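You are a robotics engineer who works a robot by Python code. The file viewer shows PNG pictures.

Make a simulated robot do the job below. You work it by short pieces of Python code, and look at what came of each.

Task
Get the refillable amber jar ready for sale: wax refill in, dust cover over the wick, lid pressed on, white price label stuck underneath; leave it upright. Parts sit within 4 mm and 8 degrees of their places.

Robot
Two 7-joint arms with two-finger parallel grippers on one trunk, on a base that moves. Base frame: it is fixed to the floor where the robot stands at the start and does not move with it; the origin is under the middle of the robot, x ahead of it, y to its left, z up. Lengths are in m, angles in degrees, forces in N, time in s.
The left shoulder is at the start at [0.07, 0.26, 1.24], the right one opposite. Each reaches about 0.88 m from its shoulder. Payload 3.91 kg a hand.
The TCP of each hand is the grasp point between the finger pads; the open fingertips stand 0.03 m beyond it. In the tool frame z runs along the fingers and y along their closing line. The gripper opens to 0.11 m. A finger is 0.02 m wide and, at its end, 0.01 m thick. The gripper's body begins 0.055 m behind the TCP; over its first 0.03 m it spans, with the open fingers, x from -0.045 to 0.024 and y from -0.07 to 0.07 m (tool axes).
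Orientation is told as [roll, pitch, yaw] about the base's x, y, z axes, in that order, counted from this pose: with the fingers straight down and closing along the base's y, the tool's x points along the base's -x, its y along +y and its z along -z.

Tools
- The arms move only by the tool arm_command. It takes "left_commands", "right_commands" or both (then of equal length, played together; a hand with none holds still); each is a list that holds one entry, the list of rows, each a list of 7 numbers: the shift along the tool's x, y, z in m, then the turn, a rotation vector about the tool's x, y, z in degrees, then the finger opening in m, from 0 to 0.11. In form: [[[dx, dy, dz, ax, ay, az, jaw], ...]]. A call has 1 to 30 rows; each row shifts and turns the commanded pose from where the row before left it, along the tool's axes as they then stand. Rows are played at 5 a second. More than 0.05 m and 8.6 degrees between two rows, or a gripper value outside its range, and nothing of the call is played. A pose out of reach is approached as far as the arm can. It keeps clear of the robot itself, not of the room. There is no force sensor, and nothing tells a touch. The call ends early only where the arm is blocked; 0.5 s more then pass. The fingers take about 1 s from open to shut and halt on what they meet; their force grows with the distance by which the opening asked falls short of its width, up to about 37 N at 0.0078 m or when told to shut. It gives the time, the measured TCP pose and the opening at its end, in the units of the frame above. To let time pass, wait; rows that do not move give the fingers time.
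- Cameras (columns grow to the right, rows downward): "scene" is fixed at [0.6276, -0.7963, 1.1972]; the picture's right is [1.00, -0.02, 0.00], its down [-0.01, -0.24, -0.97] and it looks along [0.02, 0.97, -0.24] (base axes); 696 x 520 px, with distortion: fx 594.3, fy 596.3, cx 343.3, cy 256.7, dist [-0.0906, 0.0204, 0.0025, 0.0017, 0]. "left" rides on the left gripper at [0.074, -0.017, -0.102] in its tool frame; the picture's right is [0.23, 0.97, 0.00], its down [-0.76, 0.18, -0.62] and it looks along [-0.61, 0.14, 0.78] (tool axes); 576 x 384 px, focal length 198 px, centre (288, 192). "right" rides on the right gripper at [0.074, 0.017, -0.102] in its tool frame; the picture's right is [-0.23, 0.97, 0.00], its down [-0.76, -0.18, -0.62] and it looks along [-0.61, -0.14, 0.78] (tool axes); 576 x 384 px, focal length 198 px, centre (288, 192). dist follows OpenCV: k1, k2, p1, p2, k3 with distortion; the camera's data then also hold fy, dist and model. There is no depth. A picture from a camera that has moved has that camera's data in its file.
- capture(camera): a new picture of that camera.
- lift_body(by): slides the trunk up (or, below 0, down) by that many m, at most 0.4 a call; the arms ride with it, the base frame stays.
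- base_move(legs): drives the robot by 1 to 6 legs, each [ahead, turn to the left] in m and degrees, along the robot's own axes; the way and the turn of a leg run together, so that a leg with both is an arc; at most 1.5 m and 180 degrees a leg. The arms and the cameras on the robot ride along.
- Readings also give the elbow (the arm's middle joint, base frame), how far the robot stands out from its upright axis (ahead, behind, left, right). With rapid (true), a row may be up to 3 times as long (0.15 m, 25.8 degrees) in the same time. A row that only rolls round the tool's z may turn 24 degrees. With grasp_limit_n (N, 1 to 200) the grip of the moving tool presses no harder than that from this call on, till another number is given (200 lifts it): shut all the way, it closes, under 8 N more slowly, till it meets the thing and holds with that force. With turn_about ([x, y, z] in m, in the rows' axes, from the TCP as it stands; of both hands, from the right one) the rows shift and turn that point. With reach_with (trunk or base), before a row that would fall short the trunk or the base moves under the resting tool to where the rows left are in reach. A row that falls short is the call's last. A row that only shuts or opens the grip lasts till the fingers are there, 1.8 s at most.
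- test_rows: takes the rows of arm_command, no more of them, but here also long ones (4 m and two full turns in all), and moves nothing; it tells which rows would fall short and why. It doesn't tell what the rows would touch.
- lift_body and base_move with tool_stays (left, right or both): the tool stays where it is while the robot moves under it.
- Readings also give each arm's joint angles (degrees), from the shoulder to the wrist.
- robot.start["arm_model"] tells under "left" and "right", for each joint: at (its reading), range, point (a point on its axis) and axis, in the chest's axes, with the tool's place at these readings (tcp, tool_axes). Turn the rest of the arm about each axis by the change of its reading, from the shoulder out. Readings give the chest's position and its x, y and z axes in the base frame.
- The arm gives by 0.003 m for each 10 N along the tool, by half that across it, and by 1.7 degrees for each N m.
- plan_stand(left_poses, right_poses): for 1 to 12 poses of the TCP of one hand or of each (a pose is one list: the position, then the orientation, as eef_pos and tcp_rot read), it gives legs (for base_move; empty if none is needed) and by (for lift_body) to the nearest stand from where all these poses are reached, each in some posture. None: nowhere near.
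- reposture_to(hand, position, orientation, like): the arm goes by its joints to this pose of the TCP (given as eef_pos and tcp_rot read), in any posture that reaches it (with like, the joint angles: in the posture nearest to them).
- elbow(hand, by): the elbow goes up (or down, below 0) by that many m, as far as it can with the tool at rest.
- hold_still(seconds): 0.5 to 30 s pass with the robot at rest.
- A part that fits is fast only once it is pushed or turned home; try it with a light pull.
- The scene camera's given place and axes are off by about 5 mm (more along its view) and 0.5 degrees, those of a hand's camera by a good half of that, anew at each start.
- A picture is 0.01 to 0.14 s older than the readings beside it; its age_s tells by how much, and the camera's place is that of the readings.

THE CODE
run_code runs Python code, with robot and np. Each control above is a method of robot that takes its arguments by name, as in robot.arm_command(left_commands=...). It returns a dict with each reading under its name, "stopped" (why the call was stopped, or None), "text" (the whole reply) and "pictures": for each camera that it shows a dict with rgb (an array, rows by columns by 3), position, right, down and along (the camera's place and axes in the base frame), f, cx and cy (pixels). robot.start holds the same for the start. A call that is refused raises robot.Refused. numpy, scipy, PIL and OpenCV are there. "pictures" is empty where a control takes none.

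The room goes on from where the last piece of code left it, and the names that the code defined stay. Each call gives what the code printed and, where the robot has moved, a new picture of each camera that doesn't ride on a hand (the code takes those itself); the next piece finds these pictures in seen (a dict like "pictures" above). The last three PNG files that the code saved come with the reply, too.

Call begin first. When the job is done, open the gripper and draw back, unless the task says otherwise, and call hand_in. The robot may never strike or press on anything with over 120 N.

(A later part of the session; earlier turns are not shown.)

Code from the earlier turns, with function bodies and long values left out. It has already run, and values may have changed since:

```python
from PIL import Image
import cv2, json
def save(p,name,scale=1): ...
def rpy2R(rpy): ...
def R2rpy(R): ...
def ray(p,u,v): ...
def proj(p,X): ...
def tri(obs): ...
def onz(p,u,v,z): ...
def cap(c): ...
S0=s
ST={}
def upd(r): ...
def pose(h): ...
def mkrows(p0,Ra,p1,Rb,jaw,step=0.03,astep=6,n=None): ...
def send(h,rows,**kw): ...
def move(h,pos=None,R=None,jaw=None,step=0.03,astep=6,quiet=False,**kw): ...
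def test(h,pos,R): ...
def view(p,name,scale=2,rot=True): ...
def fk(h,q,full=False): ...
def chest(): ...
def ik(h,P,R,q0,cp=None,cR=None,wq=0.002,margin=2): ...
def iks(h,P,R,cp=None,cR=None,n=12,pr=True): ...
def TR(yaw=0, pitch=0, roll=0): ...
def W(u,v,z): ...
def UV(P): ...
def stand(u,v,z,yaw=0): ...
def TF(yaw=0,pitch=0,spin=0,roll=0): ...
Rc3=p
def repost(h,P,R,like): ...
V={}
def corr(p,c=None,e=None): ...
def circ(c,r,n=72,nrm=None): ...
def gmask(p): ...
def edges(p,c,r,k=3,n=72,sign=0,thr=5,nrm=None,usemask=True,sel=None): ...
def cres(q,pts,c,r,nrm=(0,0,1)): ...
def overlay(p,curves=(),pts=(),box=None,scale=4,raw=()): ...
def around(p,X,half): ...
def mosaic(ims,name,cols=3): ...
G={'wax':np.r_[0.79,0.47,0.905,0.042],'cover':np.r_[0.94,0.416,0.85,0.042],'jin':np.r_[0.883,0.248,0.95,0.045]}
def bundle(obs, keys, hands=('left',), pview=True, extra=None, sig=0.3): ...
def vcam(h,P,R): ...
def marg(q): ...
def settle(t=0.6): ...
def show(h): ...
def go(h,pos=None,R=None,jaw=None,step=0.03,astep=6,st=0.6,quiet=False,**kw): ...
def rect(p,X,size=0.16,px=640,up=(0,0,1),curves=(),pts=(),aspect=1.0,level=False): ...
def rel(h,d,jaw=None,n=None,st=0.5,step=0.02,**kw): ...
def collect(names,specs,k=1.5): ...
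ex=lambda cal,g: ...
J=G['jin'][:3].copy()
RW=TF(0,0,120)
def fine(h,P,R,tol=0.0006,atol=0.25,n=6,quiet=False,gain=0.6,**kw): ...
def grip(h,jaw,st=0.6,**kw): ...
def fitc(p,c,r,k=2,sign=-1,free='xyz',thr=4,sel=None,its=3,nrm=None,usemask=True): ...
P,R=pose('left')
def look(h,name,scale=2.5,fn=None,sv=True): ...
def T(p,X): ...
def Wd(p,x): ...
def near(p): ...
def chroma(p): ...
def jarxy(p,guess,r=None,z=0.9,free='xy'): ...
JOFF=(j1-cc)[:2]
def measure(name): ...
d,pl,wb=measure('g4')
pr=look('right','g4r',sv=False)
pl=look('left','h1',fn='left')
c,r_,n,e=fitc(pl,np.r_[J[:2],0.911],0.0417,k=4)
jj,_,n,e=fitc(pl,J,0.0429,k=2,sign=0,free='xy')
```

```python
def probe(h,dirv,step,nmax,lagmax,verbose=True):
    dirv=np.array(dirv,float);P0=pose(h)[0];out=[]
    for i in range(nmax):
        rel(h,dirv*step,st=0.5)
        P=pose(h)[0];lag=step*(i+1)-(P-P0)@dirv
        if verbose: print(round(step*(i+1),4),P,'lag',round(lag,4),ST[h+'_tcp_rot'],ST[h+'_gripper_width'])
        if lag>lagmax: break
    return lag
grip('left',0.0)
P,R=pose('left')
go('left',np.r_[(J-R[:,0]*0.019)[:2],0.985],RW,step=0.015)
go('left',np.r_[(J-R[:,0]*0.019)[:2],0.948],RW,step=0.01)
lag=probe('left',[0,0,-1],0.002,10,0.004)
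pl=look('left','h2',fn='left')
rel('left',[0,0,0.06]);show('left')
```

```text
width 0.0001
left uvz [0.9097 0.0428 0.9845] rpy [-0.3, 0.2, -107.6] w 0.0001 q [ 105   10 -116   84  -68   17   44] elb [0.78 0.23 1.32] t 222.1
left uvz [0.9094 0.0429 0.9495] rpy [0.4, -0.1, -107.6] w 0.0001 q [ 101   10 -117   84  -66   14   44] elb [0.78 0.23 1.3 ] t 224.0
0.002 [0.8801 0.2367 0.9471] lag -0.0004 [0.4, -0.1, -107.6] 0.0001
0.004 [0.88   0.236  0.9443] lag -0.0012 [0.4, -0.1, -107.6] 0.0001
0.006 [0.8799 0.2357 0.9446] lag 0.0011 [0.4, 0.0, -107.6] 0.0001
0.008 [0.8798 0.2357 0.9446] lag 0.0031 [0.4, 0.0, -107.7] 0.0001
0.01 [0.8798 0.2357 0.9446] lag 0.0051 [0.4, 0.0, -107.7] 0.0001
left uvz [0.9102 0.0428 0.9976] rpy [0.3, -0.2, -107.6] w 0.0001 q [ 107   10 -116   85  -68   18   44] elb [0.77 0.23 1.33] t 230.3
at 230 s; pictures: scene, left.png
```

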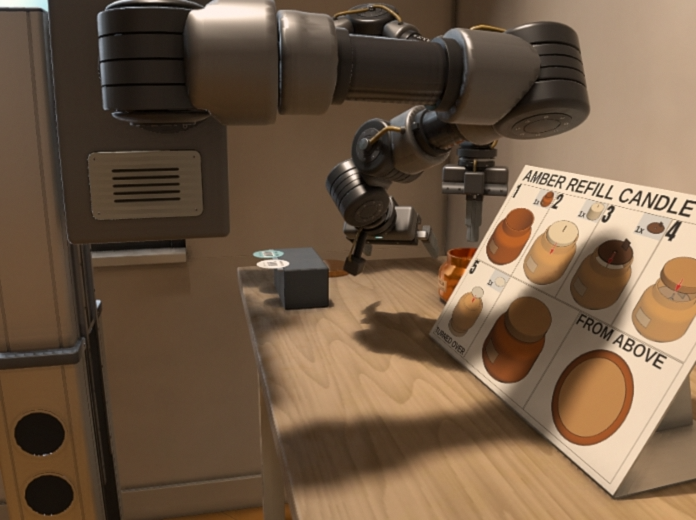

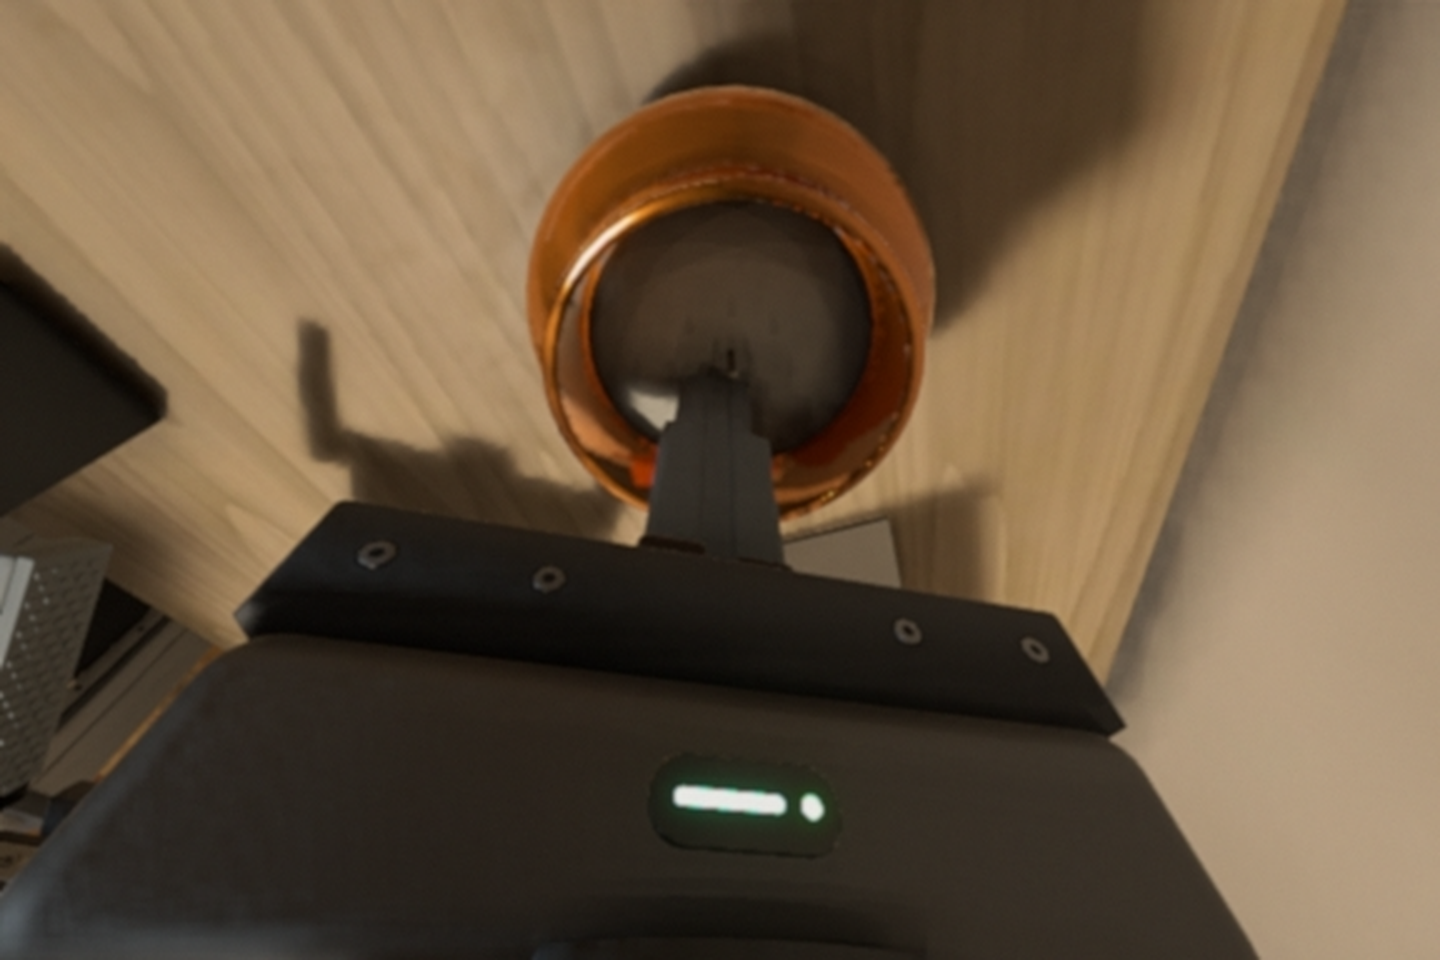

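```python
def plan(p,X,size=0.12,px=480,curves=(),pts=()):
    # top-down rectified view of plane z=X[2]; up = +u, left = +v
    q=corr(p);X=np.array(X,float);U_=W(1,0,0);V_=W(0,1,0)
    gx,gy=np.meshgrid((np.arange(px)+.5-px/2)*size/px,(np.arange(px)+.5-px/2)*size/px)
    Pn=X-gx[...,None]*V_-gy[...,None]*U_
    uv=proj(q,Pn.reshape(-1,3)).reshape(px,px,2).astype(np.float32)-0.5
    im=cv2.remap(p['rgb'],uv[...,0],uv[...,1],cv2.INTER_CUBIC)
    def pj(Y):
        Y=np.atleast_2d(Y)-q['position'];Z=q['position']+Y*((X[2]-q['position'][2])/Y[:,2])[:,None]-X
        return np.stack([-Z@V_/size*px+px/2-.5,-Z@U_/size*px+px/2-.5],1)
    cols=[(0,255,0),(0,255,255),(255,0,255),(80,80,255),(255,255,0)]
    for i,C in enumerate(curves):
        for b in pj(C): cv2.circle(im,(int(round(b[0])),int(round(b[1]))),1,cols[i%5],-1)
    for Y in pts:
        b=pj(Y)[0];cv2.drawMarker(im,(int(round(b[0])),int(round(b[1]))),(255,0,0),cv2.MARKER_CROSS,12,1)
    return im
def gam(im,g=0.6): return (255*(im/255.)**g).astype(np.uint8)
F=np.r_[J[:2],0.862];C=G['cover'][:3]
ims=[gam(plan(V[n],F,curves=[circ(F,0.0429,36),circ(F,0.040,36)])) for n in ['c6','c7','e1','a5']]
ims+=[gam(plan(V[n],C,0.1,pts=[C])) for n in ['c4','c5','a5','f3']]
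mosaic(ims,'m.png',4)
# card, rectified
A=W(0.9348,-0.0807,1.1136);B=W(0.7838,-0.0876,0.85);Cc=onz(S0,614,496,0.85)
e1=(Cc-B)/np.linalg.norm(Cc-B);e2=(B-A);e2-=e1*(e2@e1);e2/=np.linalg.norm(e2)
gx,gy=np.meshgrid(np.linspace(-0.01,0.42,1400),np.linspace(-0.01,0.2,684))
Pn=A+gx[...,None]*e1+gy[...,None]*e2
uv=proj(Rc3,Pn.reshape(-1,3)).reshape(684,1400,2).astype(np.float32)-0.5
Image.fromarray(cv2.remap(Rc3['rgb'],uv[...,0],uv[...,1],cv2.INTER_CUBIC)).save('card.png')
```

```text
at 230 s; pictures: m.png, card.png
```

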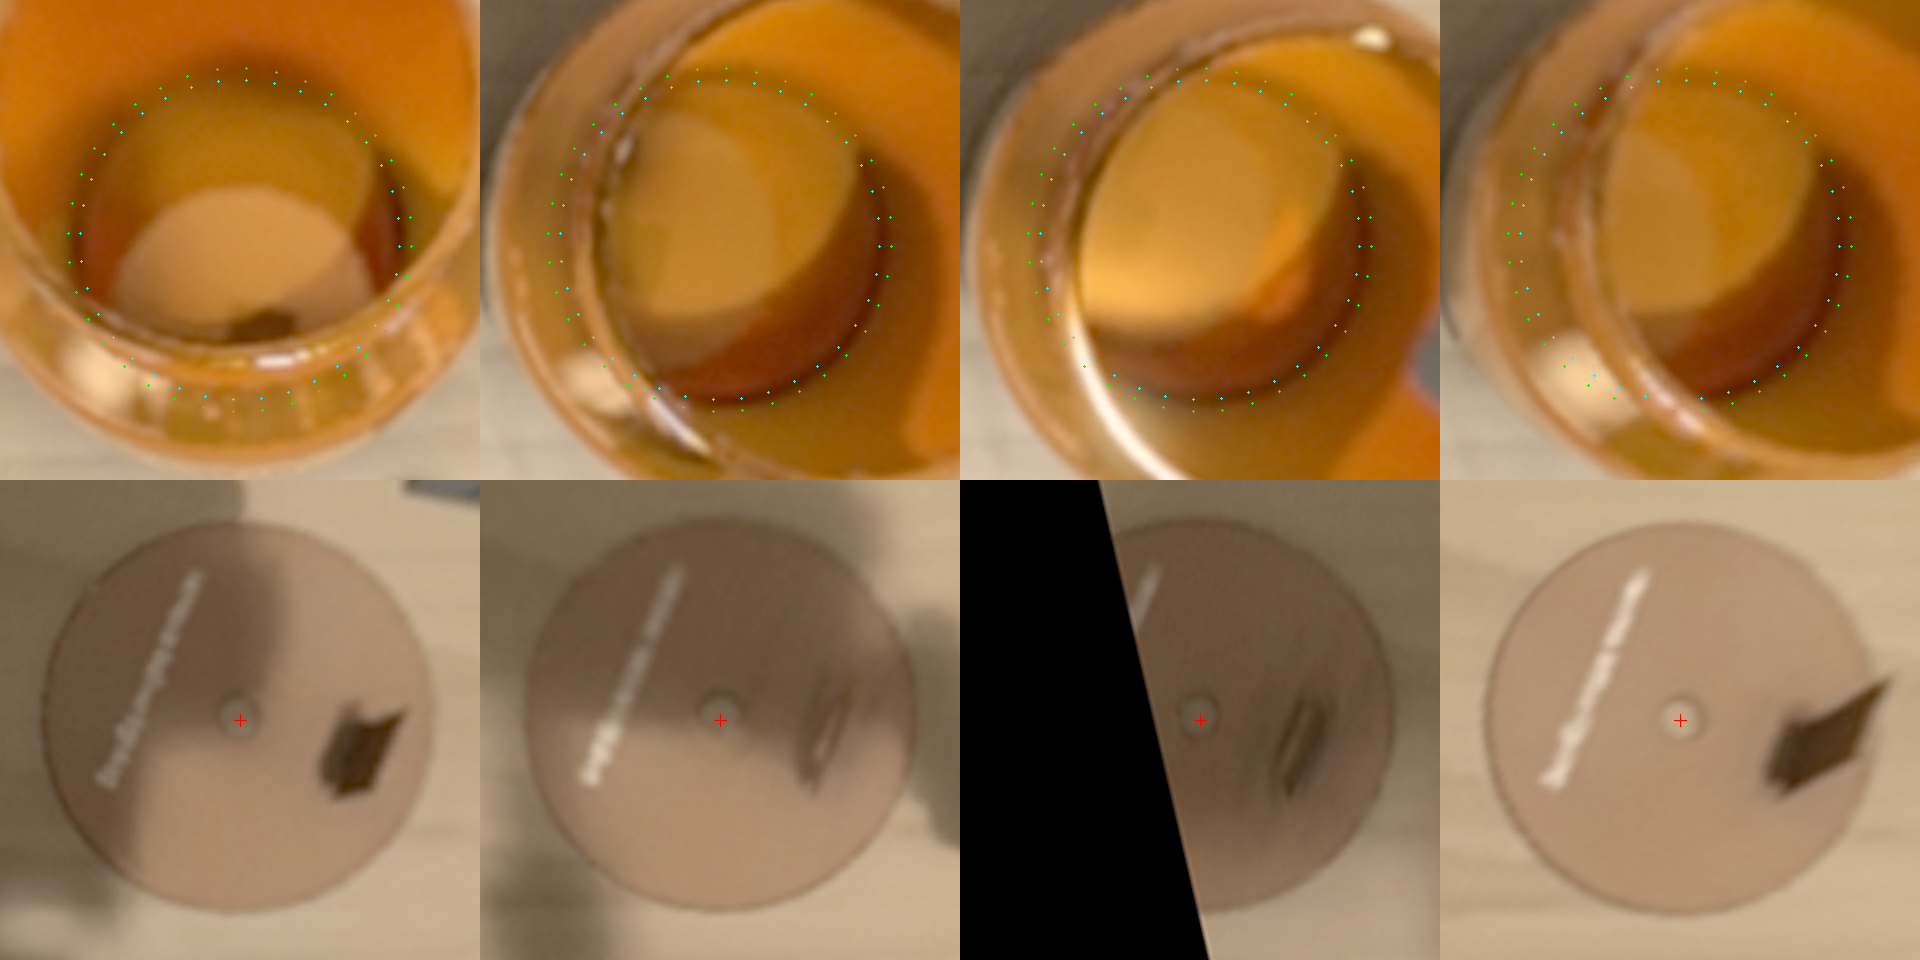

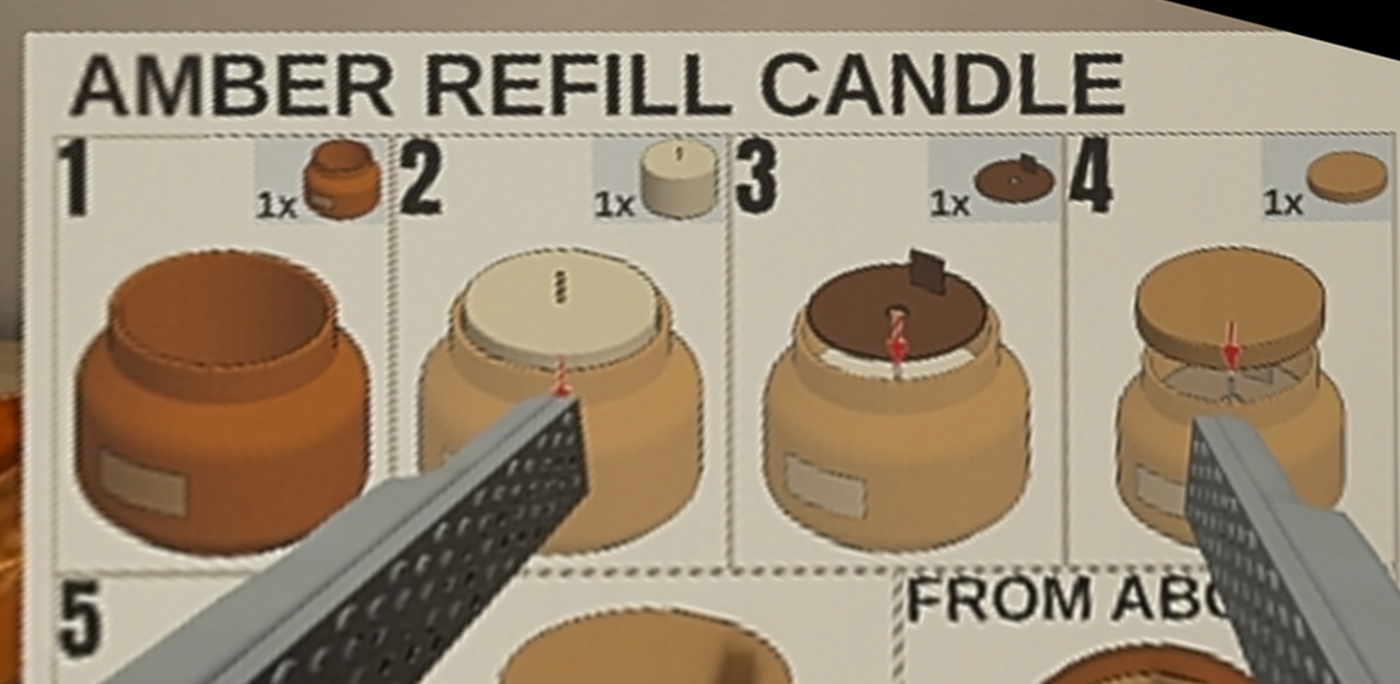

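```python
print('wall corner',UV(onz(V['a0'],862/2.5,313/2.5,0.08)),UV(onz(V['a0'],845/2.5,305/2.5,0.0)))
X,e=tri([(V['a0'],775/2.5,466/2.5),(V['a6'],1068/2.5,553/2.5)]);print('table corner',UV(X),e)
# wall corner is vertical: intersect rays in plan
def hray(p,u,v):
    o,d=ray(corr(p),u,v);return o[:2],d[:2]/np.linalg.norm(d[:2])
A_=np.zeros((2,2));b_=np.zeros(2)
for o,d in [hray(V['b1'],838/2.5,470/2.5),hray(S0,905/2,200/2),hray(V['a0'],900/2.5,372/2.5),hray(V['a6'],1330/2.5,535/2.5)]:
    M=np.eye(2)-np.outer(d,d);A_+=M;b_+=M@o
print('corner',UV(np.r_[np.linalg.solve(A_,b_),0]))
def hd(a): return W(np.cos(np.radians(a)),np.sin(np.radians(a)),0)
TAB=C+hd(-111)*0.023
RC=TF(0,0,201)
go('left',W(0.93,0.15,1.03),TF(0,0,160),jaw=0.025)
go('left',W(0.96,0.19,0.99),RC)
test('left',np.r_[TAB[:2],0.885],RC)
```

```text
wall corner [1.1511 0.6923 0.08  ] [1.1651 0.669  0.    ]
table corner [1.1146 0.3845 0.8559] [0.0009, 0.0009]
corner [1.1397 0.6945 0.    ]
left uvz [0.9315 0.15   1.0304] rpy [0.1, 0.0, -147.6] w 0.0249 q [ 114   20 -126   86  -64   25   -6] elb [0.75 0.29 1.37] t 232.8
left uvz [0.9595 0.1895 0.9901] rpy [0.2, -0.5, 171.0] w 0.0249 q [ 108   20 -128   76  -63   24  -57] elb [0.76 0.3  1.33] t 235.1
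every row is in reach
at 235 s; pictures: scene
```

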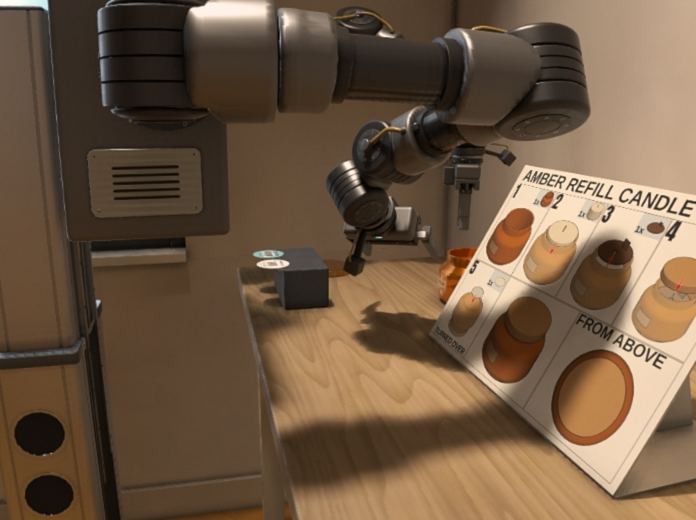

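```python
go('left',np.r_[TAB[:2],0.94],RC,step=0.015)
go('left',np.r_[TAB[:2],0.908],RC,step=0.01)
pl=look('left','i1',fn='left')
c,r_,n,e=fitc(pl,C,0.0413,k=3,sign=1,free='xyr');print(c-C,r_,n,e,T(pl,c))
mosaic([gam(plan(pl,c,0.1,700,pts=[c,c+hd(-111)*0.023])),gam(rect(pl,TAB+[0,0,.01],0.06,700,up=(0,0,1)))],'m.png',2)
```

```text
left uvz [1.0004 0.1928 0.9419] rpy [-0.4, 0.4, 171.0] w 0.0249 q [  99   15 -126   57  -65   24  -67] elb [0.78 0.27 1.28] t 237.2
left uvz [1.004  0.1919 0.9081] rpy [0.3, -0.1, 171.5] w 0.0249 q [  95   14 -127   52  -63   25  -68] elb [0.78 0.25 1.25] t 239.1
[0.0008 0.0003 0.    ] 0.04112029508756452 100 0.1 [-0.001  -0.0232  0.057 ]
at 239 s; pictures: scene, left.png, m.png
```

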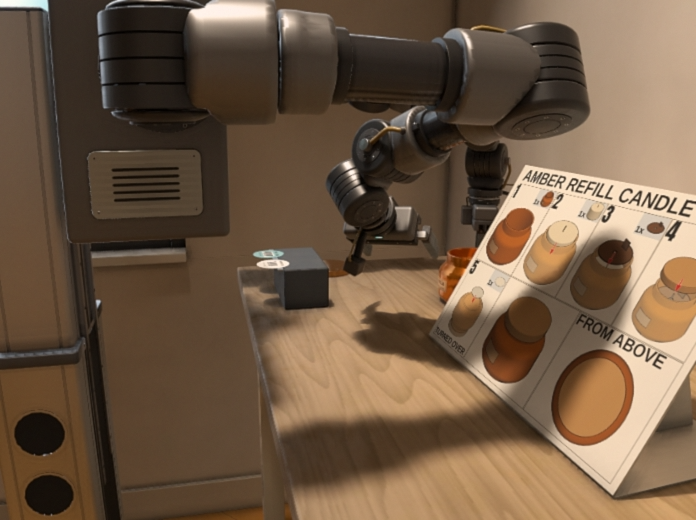

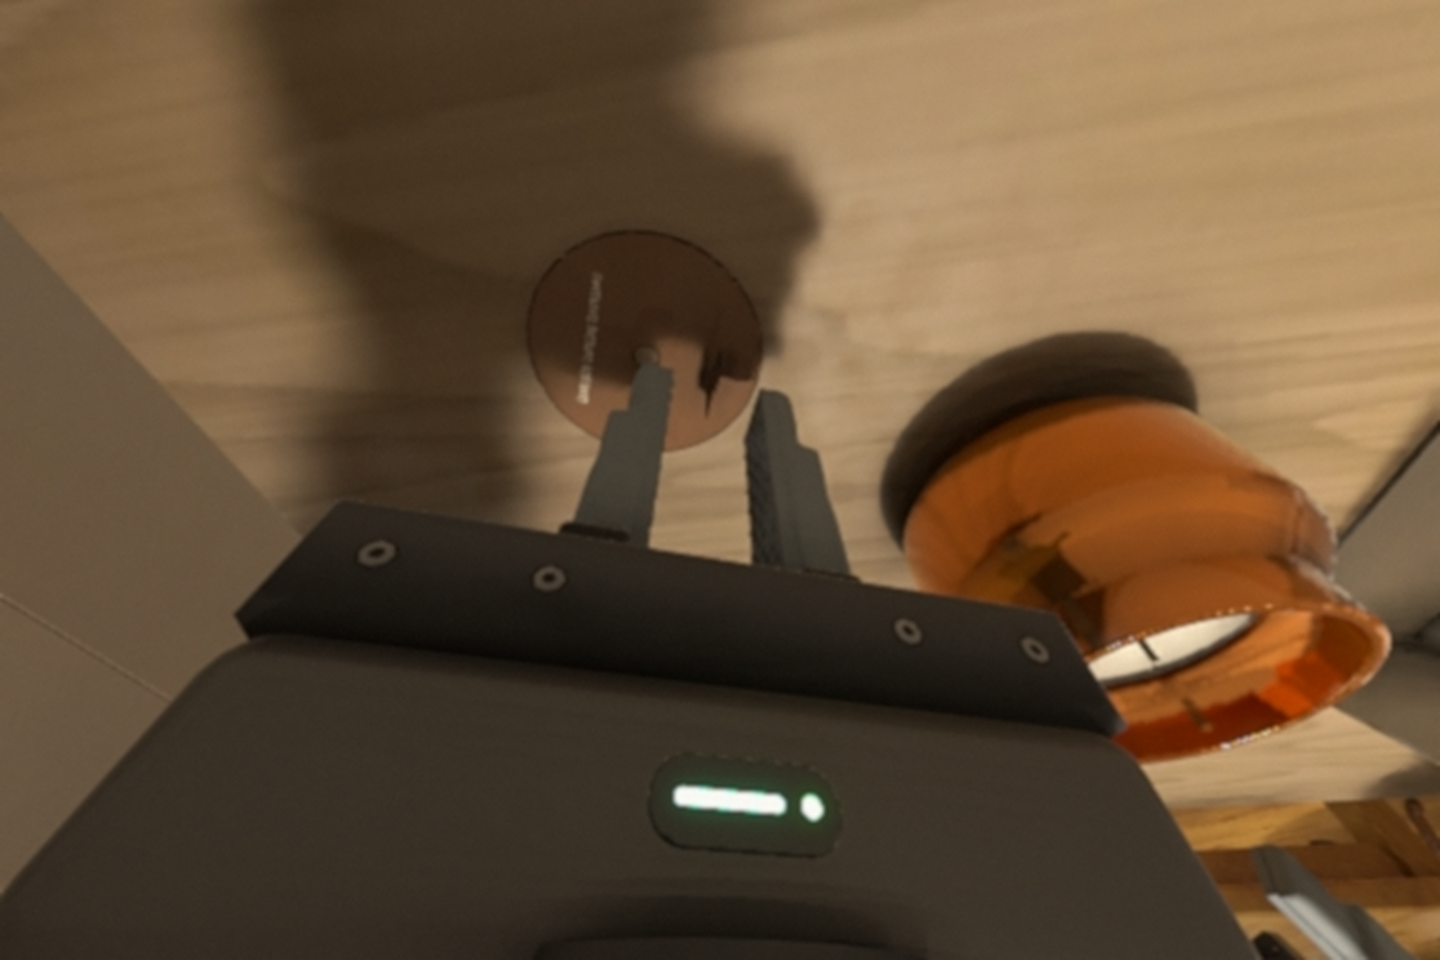

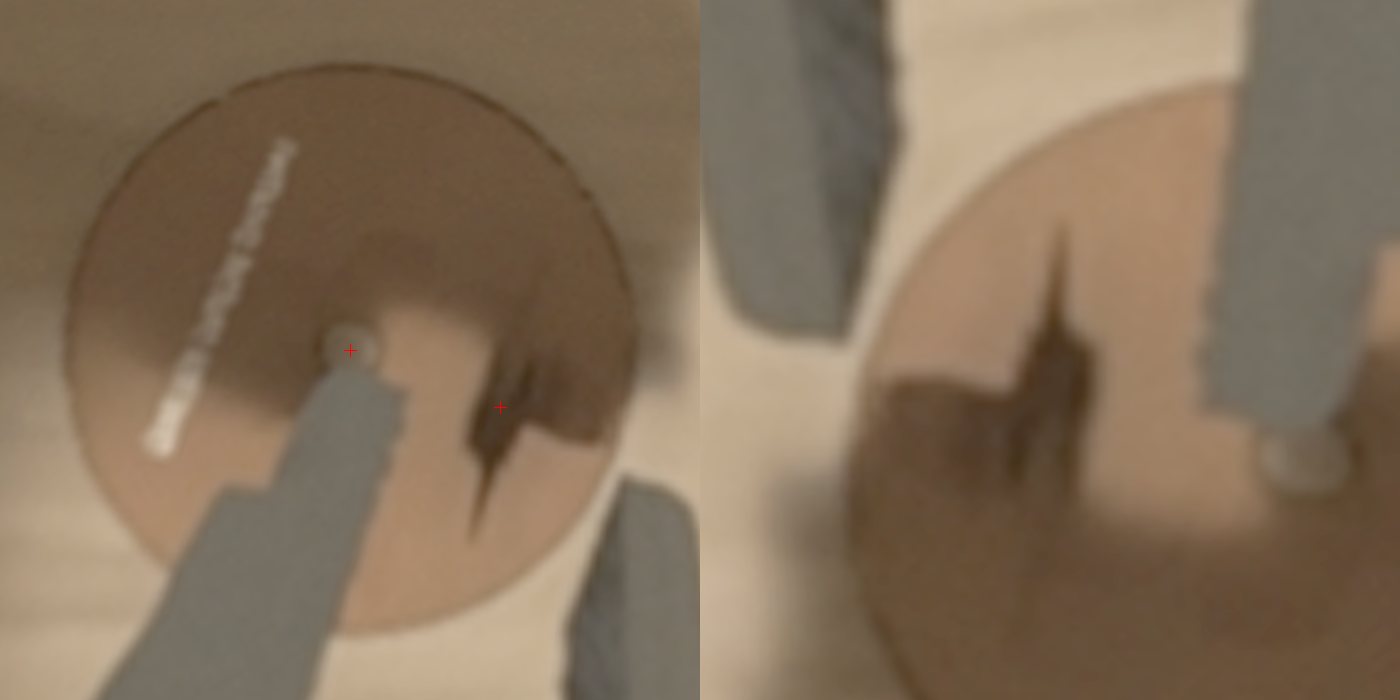

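```python
C=c.copy();ct=T(pl,c)
rel('left',pl['R']@np.r_[(ct[:2]-[0,-0.023])*0.7,0]+[0,0,-0.014],n=3)
pl=look('left','i2',sv=False);c,r_,n,e=fitc(pl,C,0.0411,k=3,sign=1,free='xyz');ct=T(pl,c);print(ct,n,e,pl['P'])
rel('left',pl['R']@np.r_[(ct[:2]-[0,-0.023])*0.4,0]+[0,0,0.885-pl['P'][2]],n=3)
pl=look('left','i2',sv=False);c,r_,n,e=fitc(pl,C,0.0411,k=3,sign=1,free='xyz');ct=T(pl,c);print(ct,n,e,pl['P'])
grip('left',0.01,st=0)
grip('left',0.0,grasp_limit_n=20)
pl=look('left','i3',sv=False);c,r_,n,e=fitc(pl,C,0.0411,k=3,sign=1,free='xyz');ct=T(pl,c);print(ct,n,e,pl['P'])
im1=gam(plan(pl,c,0.11,700,pts=[c],curves=[circ(c,0.0411)]))
rel('left',[0,0,0.02],n=4)
pl=look('left','i4',fn='left');c,r_,n,e=fitc(pl,Wd(pl,ct),0.0411,k=3,sign=1,free='xyz');ct=T(pl,c);print(ct,n,e,pl['P'],pl['w'])
mosaic([im1,gam(plan(pl,c,0.11,700,pts=[c],curves=[circ(c,0.0411)]))],'m.png',2)
```

```text
[-0.0004 -0.0222  0.0414] 87 0.08 [0.9397 0.4026 0.8931]
[-0.0001 -0.0228  0.0339] 83 0.07 [0.9391 0.4008 0.8861]
width 0.01
width 0.0
[-0.001  -0.0244  0.033 ] 74 0.13 [0.9392 0.4006 0.8864]
[-0.0026 -0.0244  0.0346] 39 0.08 [0.9383 0.3999 0.9043] 0.0
at 246 s; pictures: scene, left.png, m.png
```

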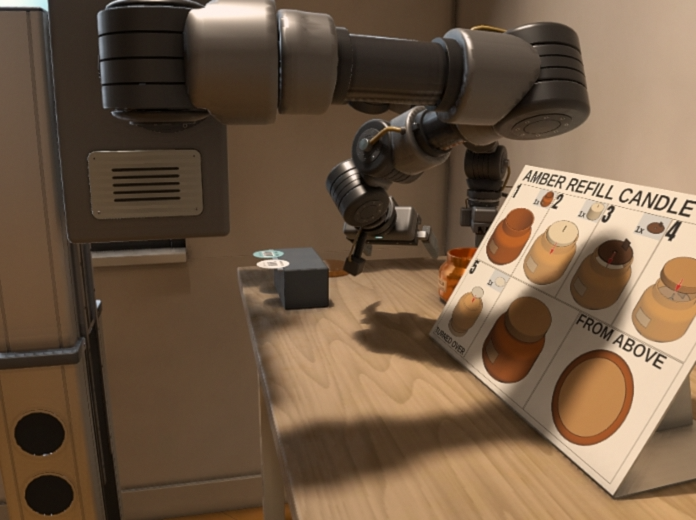

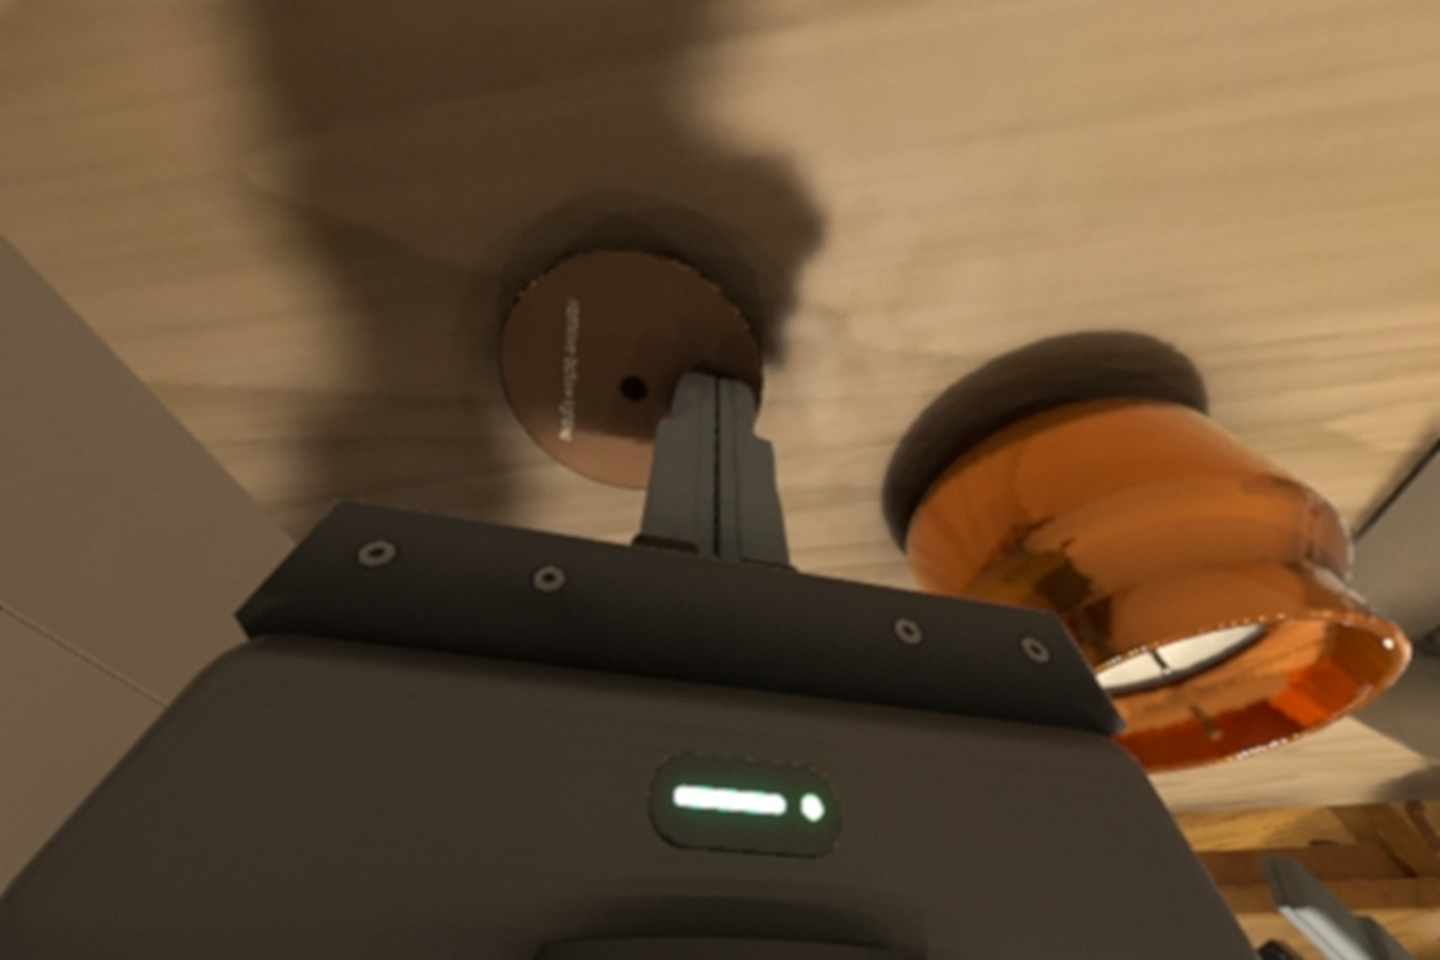

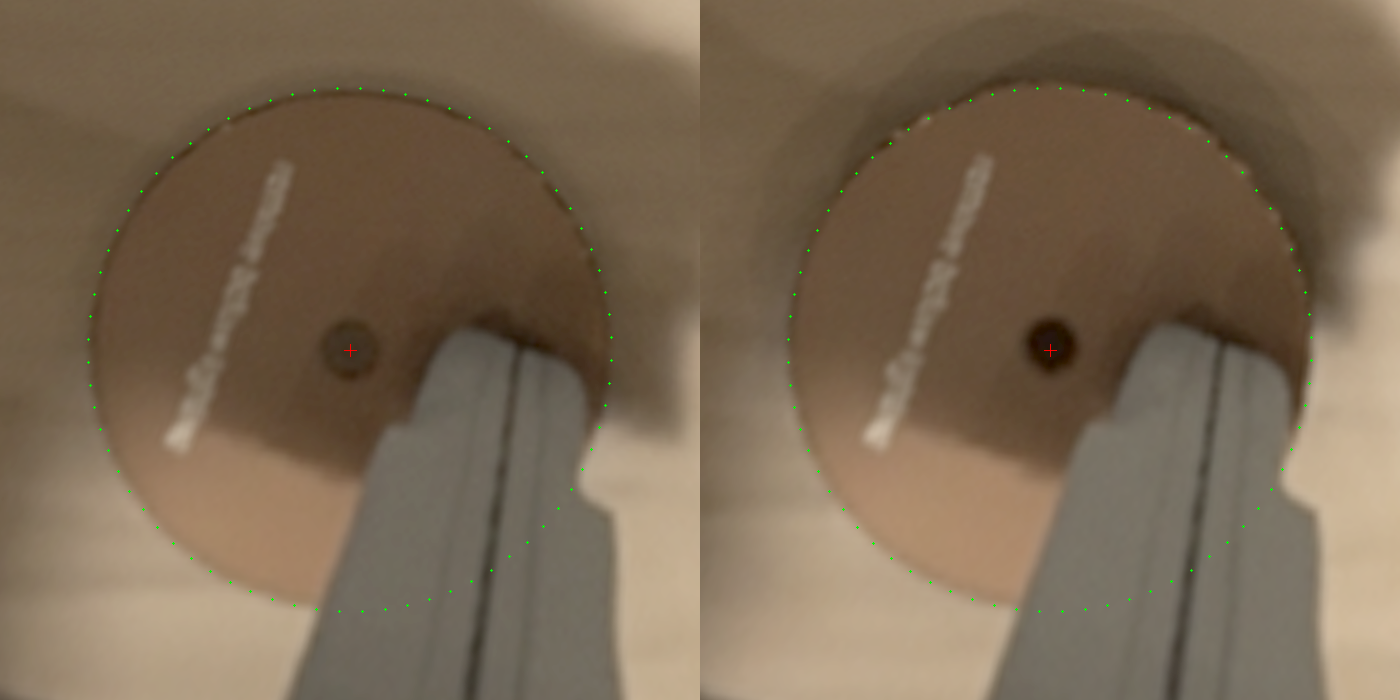

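```python
def tview(p,x,size=0.11,px=600,curves=(),pts=()):
    # rectified view of the tool plane z=x[2]; up=-tool x
    q=corr(p);X=Wd(p,x);ex,ey,ez=p['R'].T
    gx,gy=np.meshgrid((np.arange(px)+.5-px/2)*size/px,(np.arange(px)+.5-px/2)*size/px)
    Pn=X-gx[...,None]*ey+gy[...,None]*ex
    uv=proj(q,Pn.reshape(-1,3)).reshape(px,px,2).astype(np.float32)-0.5
    im=cv2.remap(p['rgb'],uv[...,0],uv[...,1],cv2.INTER_CUBIC)
    def pj(Y):
        Y=np.atleast_2d(Y)-q['position'];Z=q['position']+Y*(((X-q['position'])@ez)/(Y@ez))[:,None]-X
        return np.stack([-Z@ey/size*px+px/2-.5,Z@ex/size*px+px/2-.5],1)
    cols=[(0,255,0),(0,255,255),(255,0,255),(80,80,255),(255,255,0)]
    for i,C_ in enumerate(curves):
        for b in pj(C_): cv2.circle(im,(int(round(b[0])),int(round(b[1]))),1,cols[i%5],-1)
    for Y in pts:
        b=pj(Y)[0];cv2.drawMarker(im,(int(round(b[0])),int(round(b[1]))),(255,0,0),cv2.MARKER_CROSS,12,1)
    return im
CT=np.array([-0.0012,-0.0244,0.0333])
hc,hr,n,e=fitc(pl,Wd(pl,CT),0.004,k=1.5,sign=1,free='xyr');print(T(pl,hc),hr,n,e)
rel('left',[0,0,0.10],step=0.012)
R90=TF(0,0,90)
go('left',W(0.96,0.18,1.005),TF(0,0,150),step=0.015,astep=4)
pl=look('left','i5',sv=False);im1=gam(tview(pl,CT,0.14))
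go('left',np.r_[(J-R90@CT)[:2],1.005],R90,step=0.015,astep=4)
go('left',np.r_[(J-R90@CT)[:2],0.985],R90,step=0.008)
pl=look('left','i6',fn='left');pr=look('right','i6r',sv=False)
mosaic([im1,gam(tview(pl,CT,0.14,curves=[circ(Wd(pl,CT),0.0411),circ(J,0.0429)])),rect(pr,J,0.15,600,level=True)],'m.png',3)
```

```text
[-0.0011 -0.0243  0.0333] 0.004119198653211291 120 0.13
left uvz [0.9583 0.1802 1.0045] rpy [-0.1, 0.2, -137.7] w 0.0 q [ 106   22 -119   75  -72   20   -8] elb [0.76 0.31 1.32] t 252.4
left uvz [0.9458 0.0587 1.0051] rpy [-0.2, 0.2, -77.9] w 0.0 q [ 105    8 -117   74  -71   22   64] elb [0.78 0.22 1.33] t 256.7
left uvz [0.9441 0.0607 0.9846] rpy [0.3, 0.1, -77.5] w 0.0 q [ 103    9 -117   74  -70   19   66] elb [0.78 0.22 1.32] t 258.3
at 258 s; pictures: scene, left.png, m.png
```

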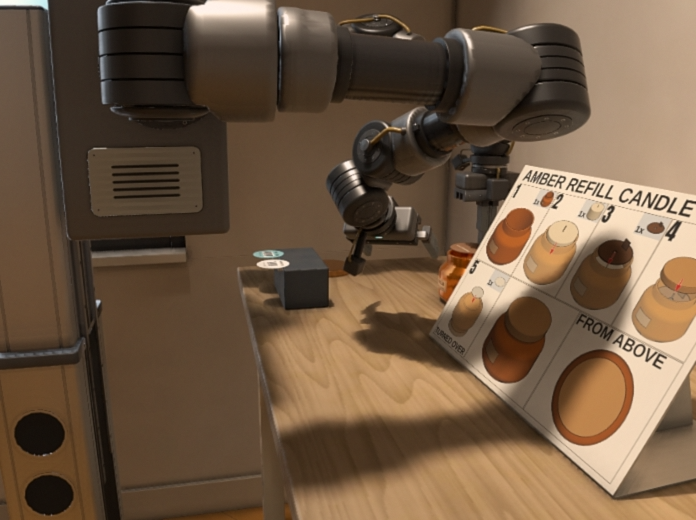

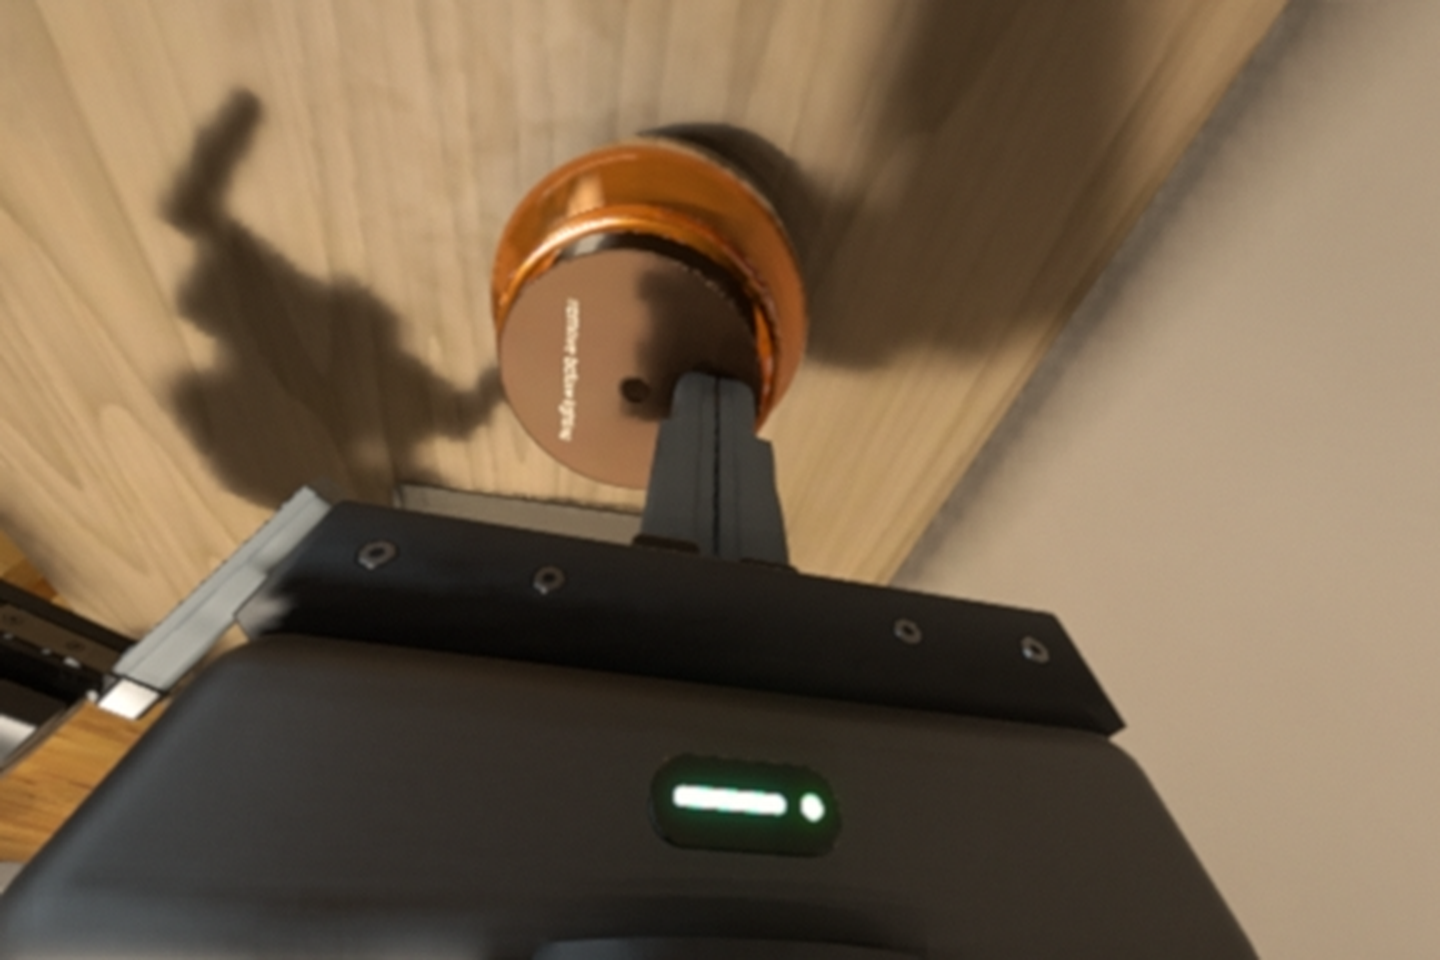

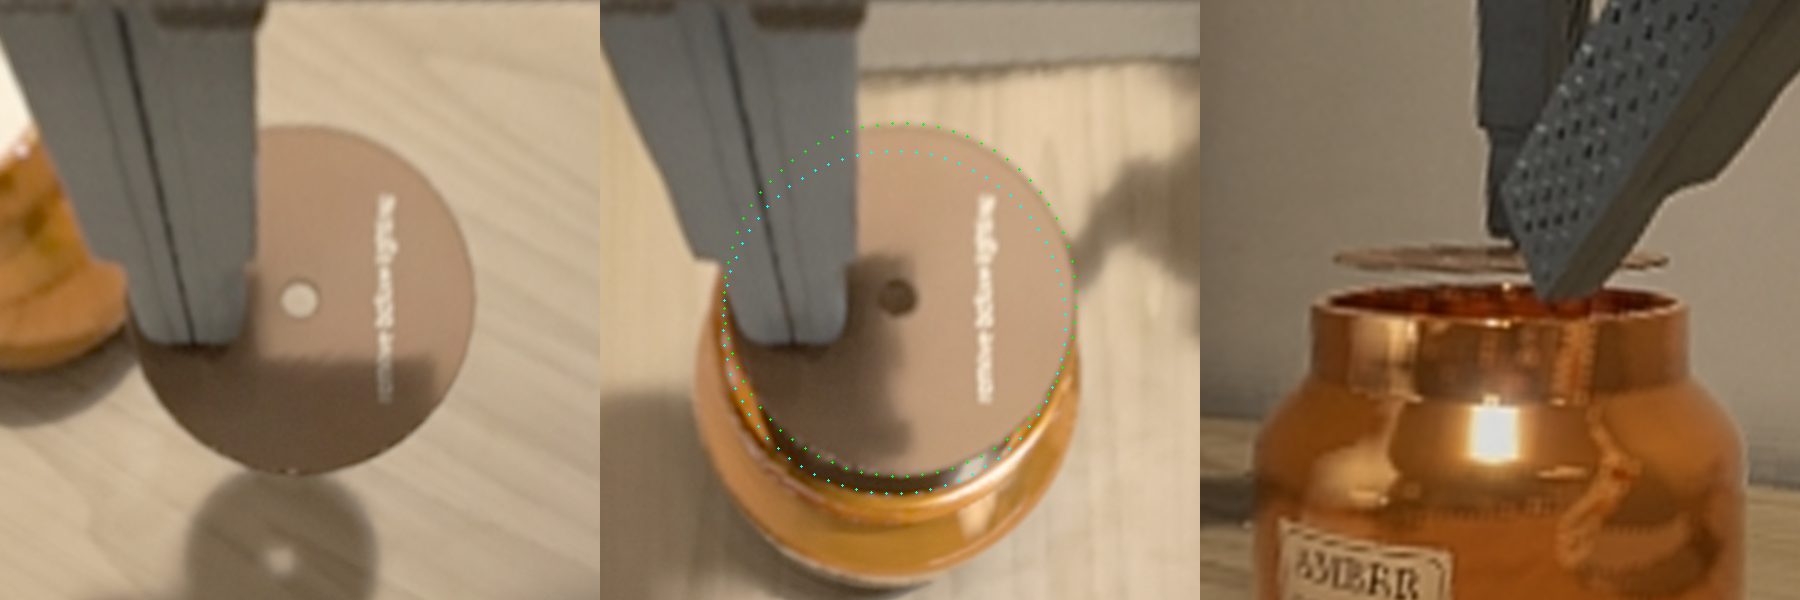

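```python
JOT=RW.T@np.r_[JOFF,0];print(JOT)
def measure2(name):
    pl=look('left',name,sv=False)
    cc,_,n,e=jarxy(pl,J);jj=cc[:2]+(pl['R']@JOT)[:2]
    cy_=proj(corr(pl),J)[0,1]
    j2,_,n2,e2=fitc(pl,np.r_[jj,0.941],0.0429,k=1.5,sign=1,free='xy',sel=lambda uv,N:N[1]<-0.1)
    hc,hr,n3,e3=fitc(pl,Wd(pl,CT),0.0041,k=1.5,sign=0,free='xy')
    cb=Wd(pl,CT)
    print('outline-cover',((jj-cb[:2])*1000).round(1),e,'rim-cover',((j2[:2]-cb[:2])*1000).round(1),n2,e2,'J-cover',((J-cb)[:2]*1000).round(1),'hole',T(pl,hc),'z',cb[2].round(4))
    return (jj+j2[:2])/2-cb[:2],pl,cb
d,pl,cb=measure2('j1')
for dz in [0.006,0.004,0.004]:
    rel('left',np.r_[d*0.45,-dz],n=2,st=0.7)
    d,pl,cb=measure2('j1')
pr=look('right','j1r',sv=False)
mosaic([gam(tview(pl,CT,0.14,700)),rect(pr,J,0.15,700,level=True)],'m.png',2)
```

```text
[ 0.0017 -0.0007  0.    ]
outline-cover [-0.2  0.6] 0.16 rim-cover [-0.6  0.9] 35 0.23 J-cover [0.9 0.1] hole [-0.0016 -0.0244  0.0333] z 0.9513
outline-cover [0.3 0.3] 0.22 rim-cover [-0.1  0.6] 40 0.33 J-cover [ 2.2 -0.4] hole [-0.0016 -0.0241  0.0333] z 0.9464
outline-cover [-0.6 -0.1] 0.2 rim-cover [-1.   0.1] 37 0.35 J-cover [ 1.  -0.1] hole [-0.0015 -0.0242  0.0333] z 0.9422
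outline-cover [-0.7 -0.2] 0.24 rim-cover [-1.2  0.1] 33 0.34 J-cover [ 0.  -0.4] hole [-0.0016 -0.0243  0.0333] z 0.9381
at 263 s; pictures: scene, m.png
```

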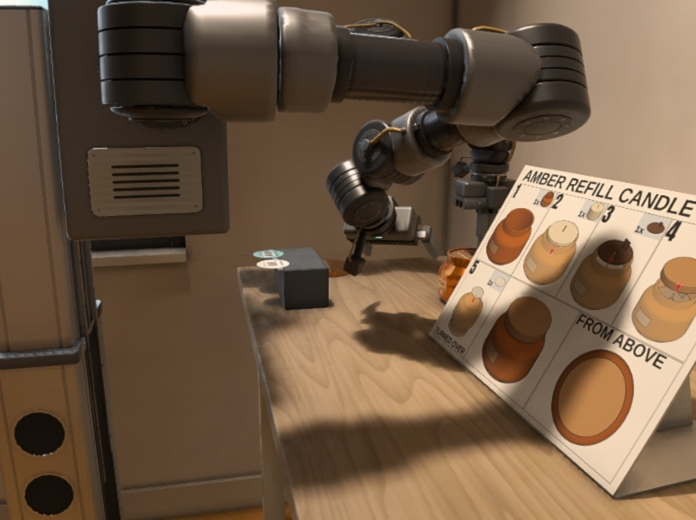

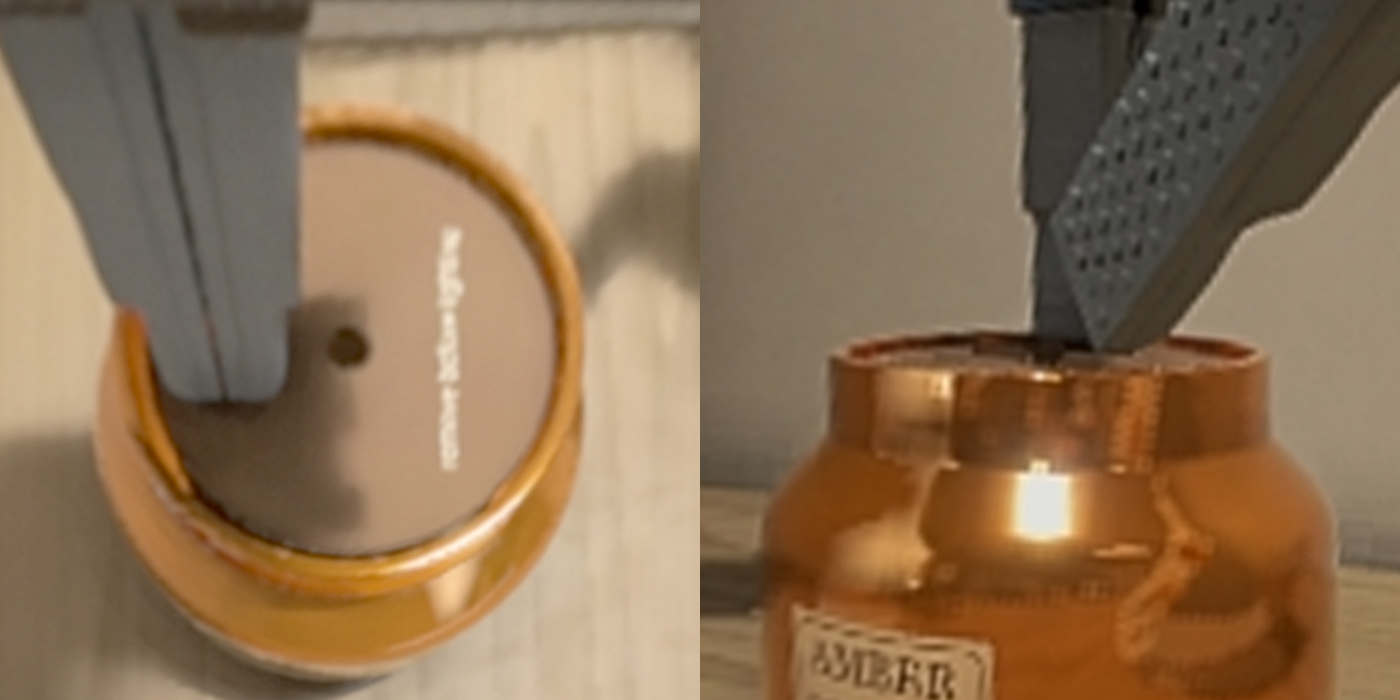

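```python
ims=[]
for dz in [0.007,0.006,0.005]:
    rel('left',np.r_[d*0.35,-dz],n=3,st=0.7)
    d,pl,cb=measure2('j2');ims.append(gam(tview(pl,CT,0.12,600),0.5))
mosaic(ims,'m.png',3)
```

```text
outline-cover [-0.3 -0.3] 0.22 rim-cover [-0.8  0.1] 34 0.46 J-cover [ 0.8 -1.4] hole [-0.0014 -0.0242  0.0333] z 0.9314
outline-cover [ 0.1 -0.5] 0.21 rim-cover [ 1.7 -0.4] 28 0.1 J-cover [1.5 0. ] hole [-0.0013 -0.0243  0.0333] z 0.9256
outline-cover [-0.5 -0.8] 0.24 rim-cover [ 1.2 -0.7] 28 0.14 J-cover [ 0.9 -1.5] hole [-0.0016 -0.0248  0.0333] z 0.9204
at 268 s; pictures: scene, m.png
```

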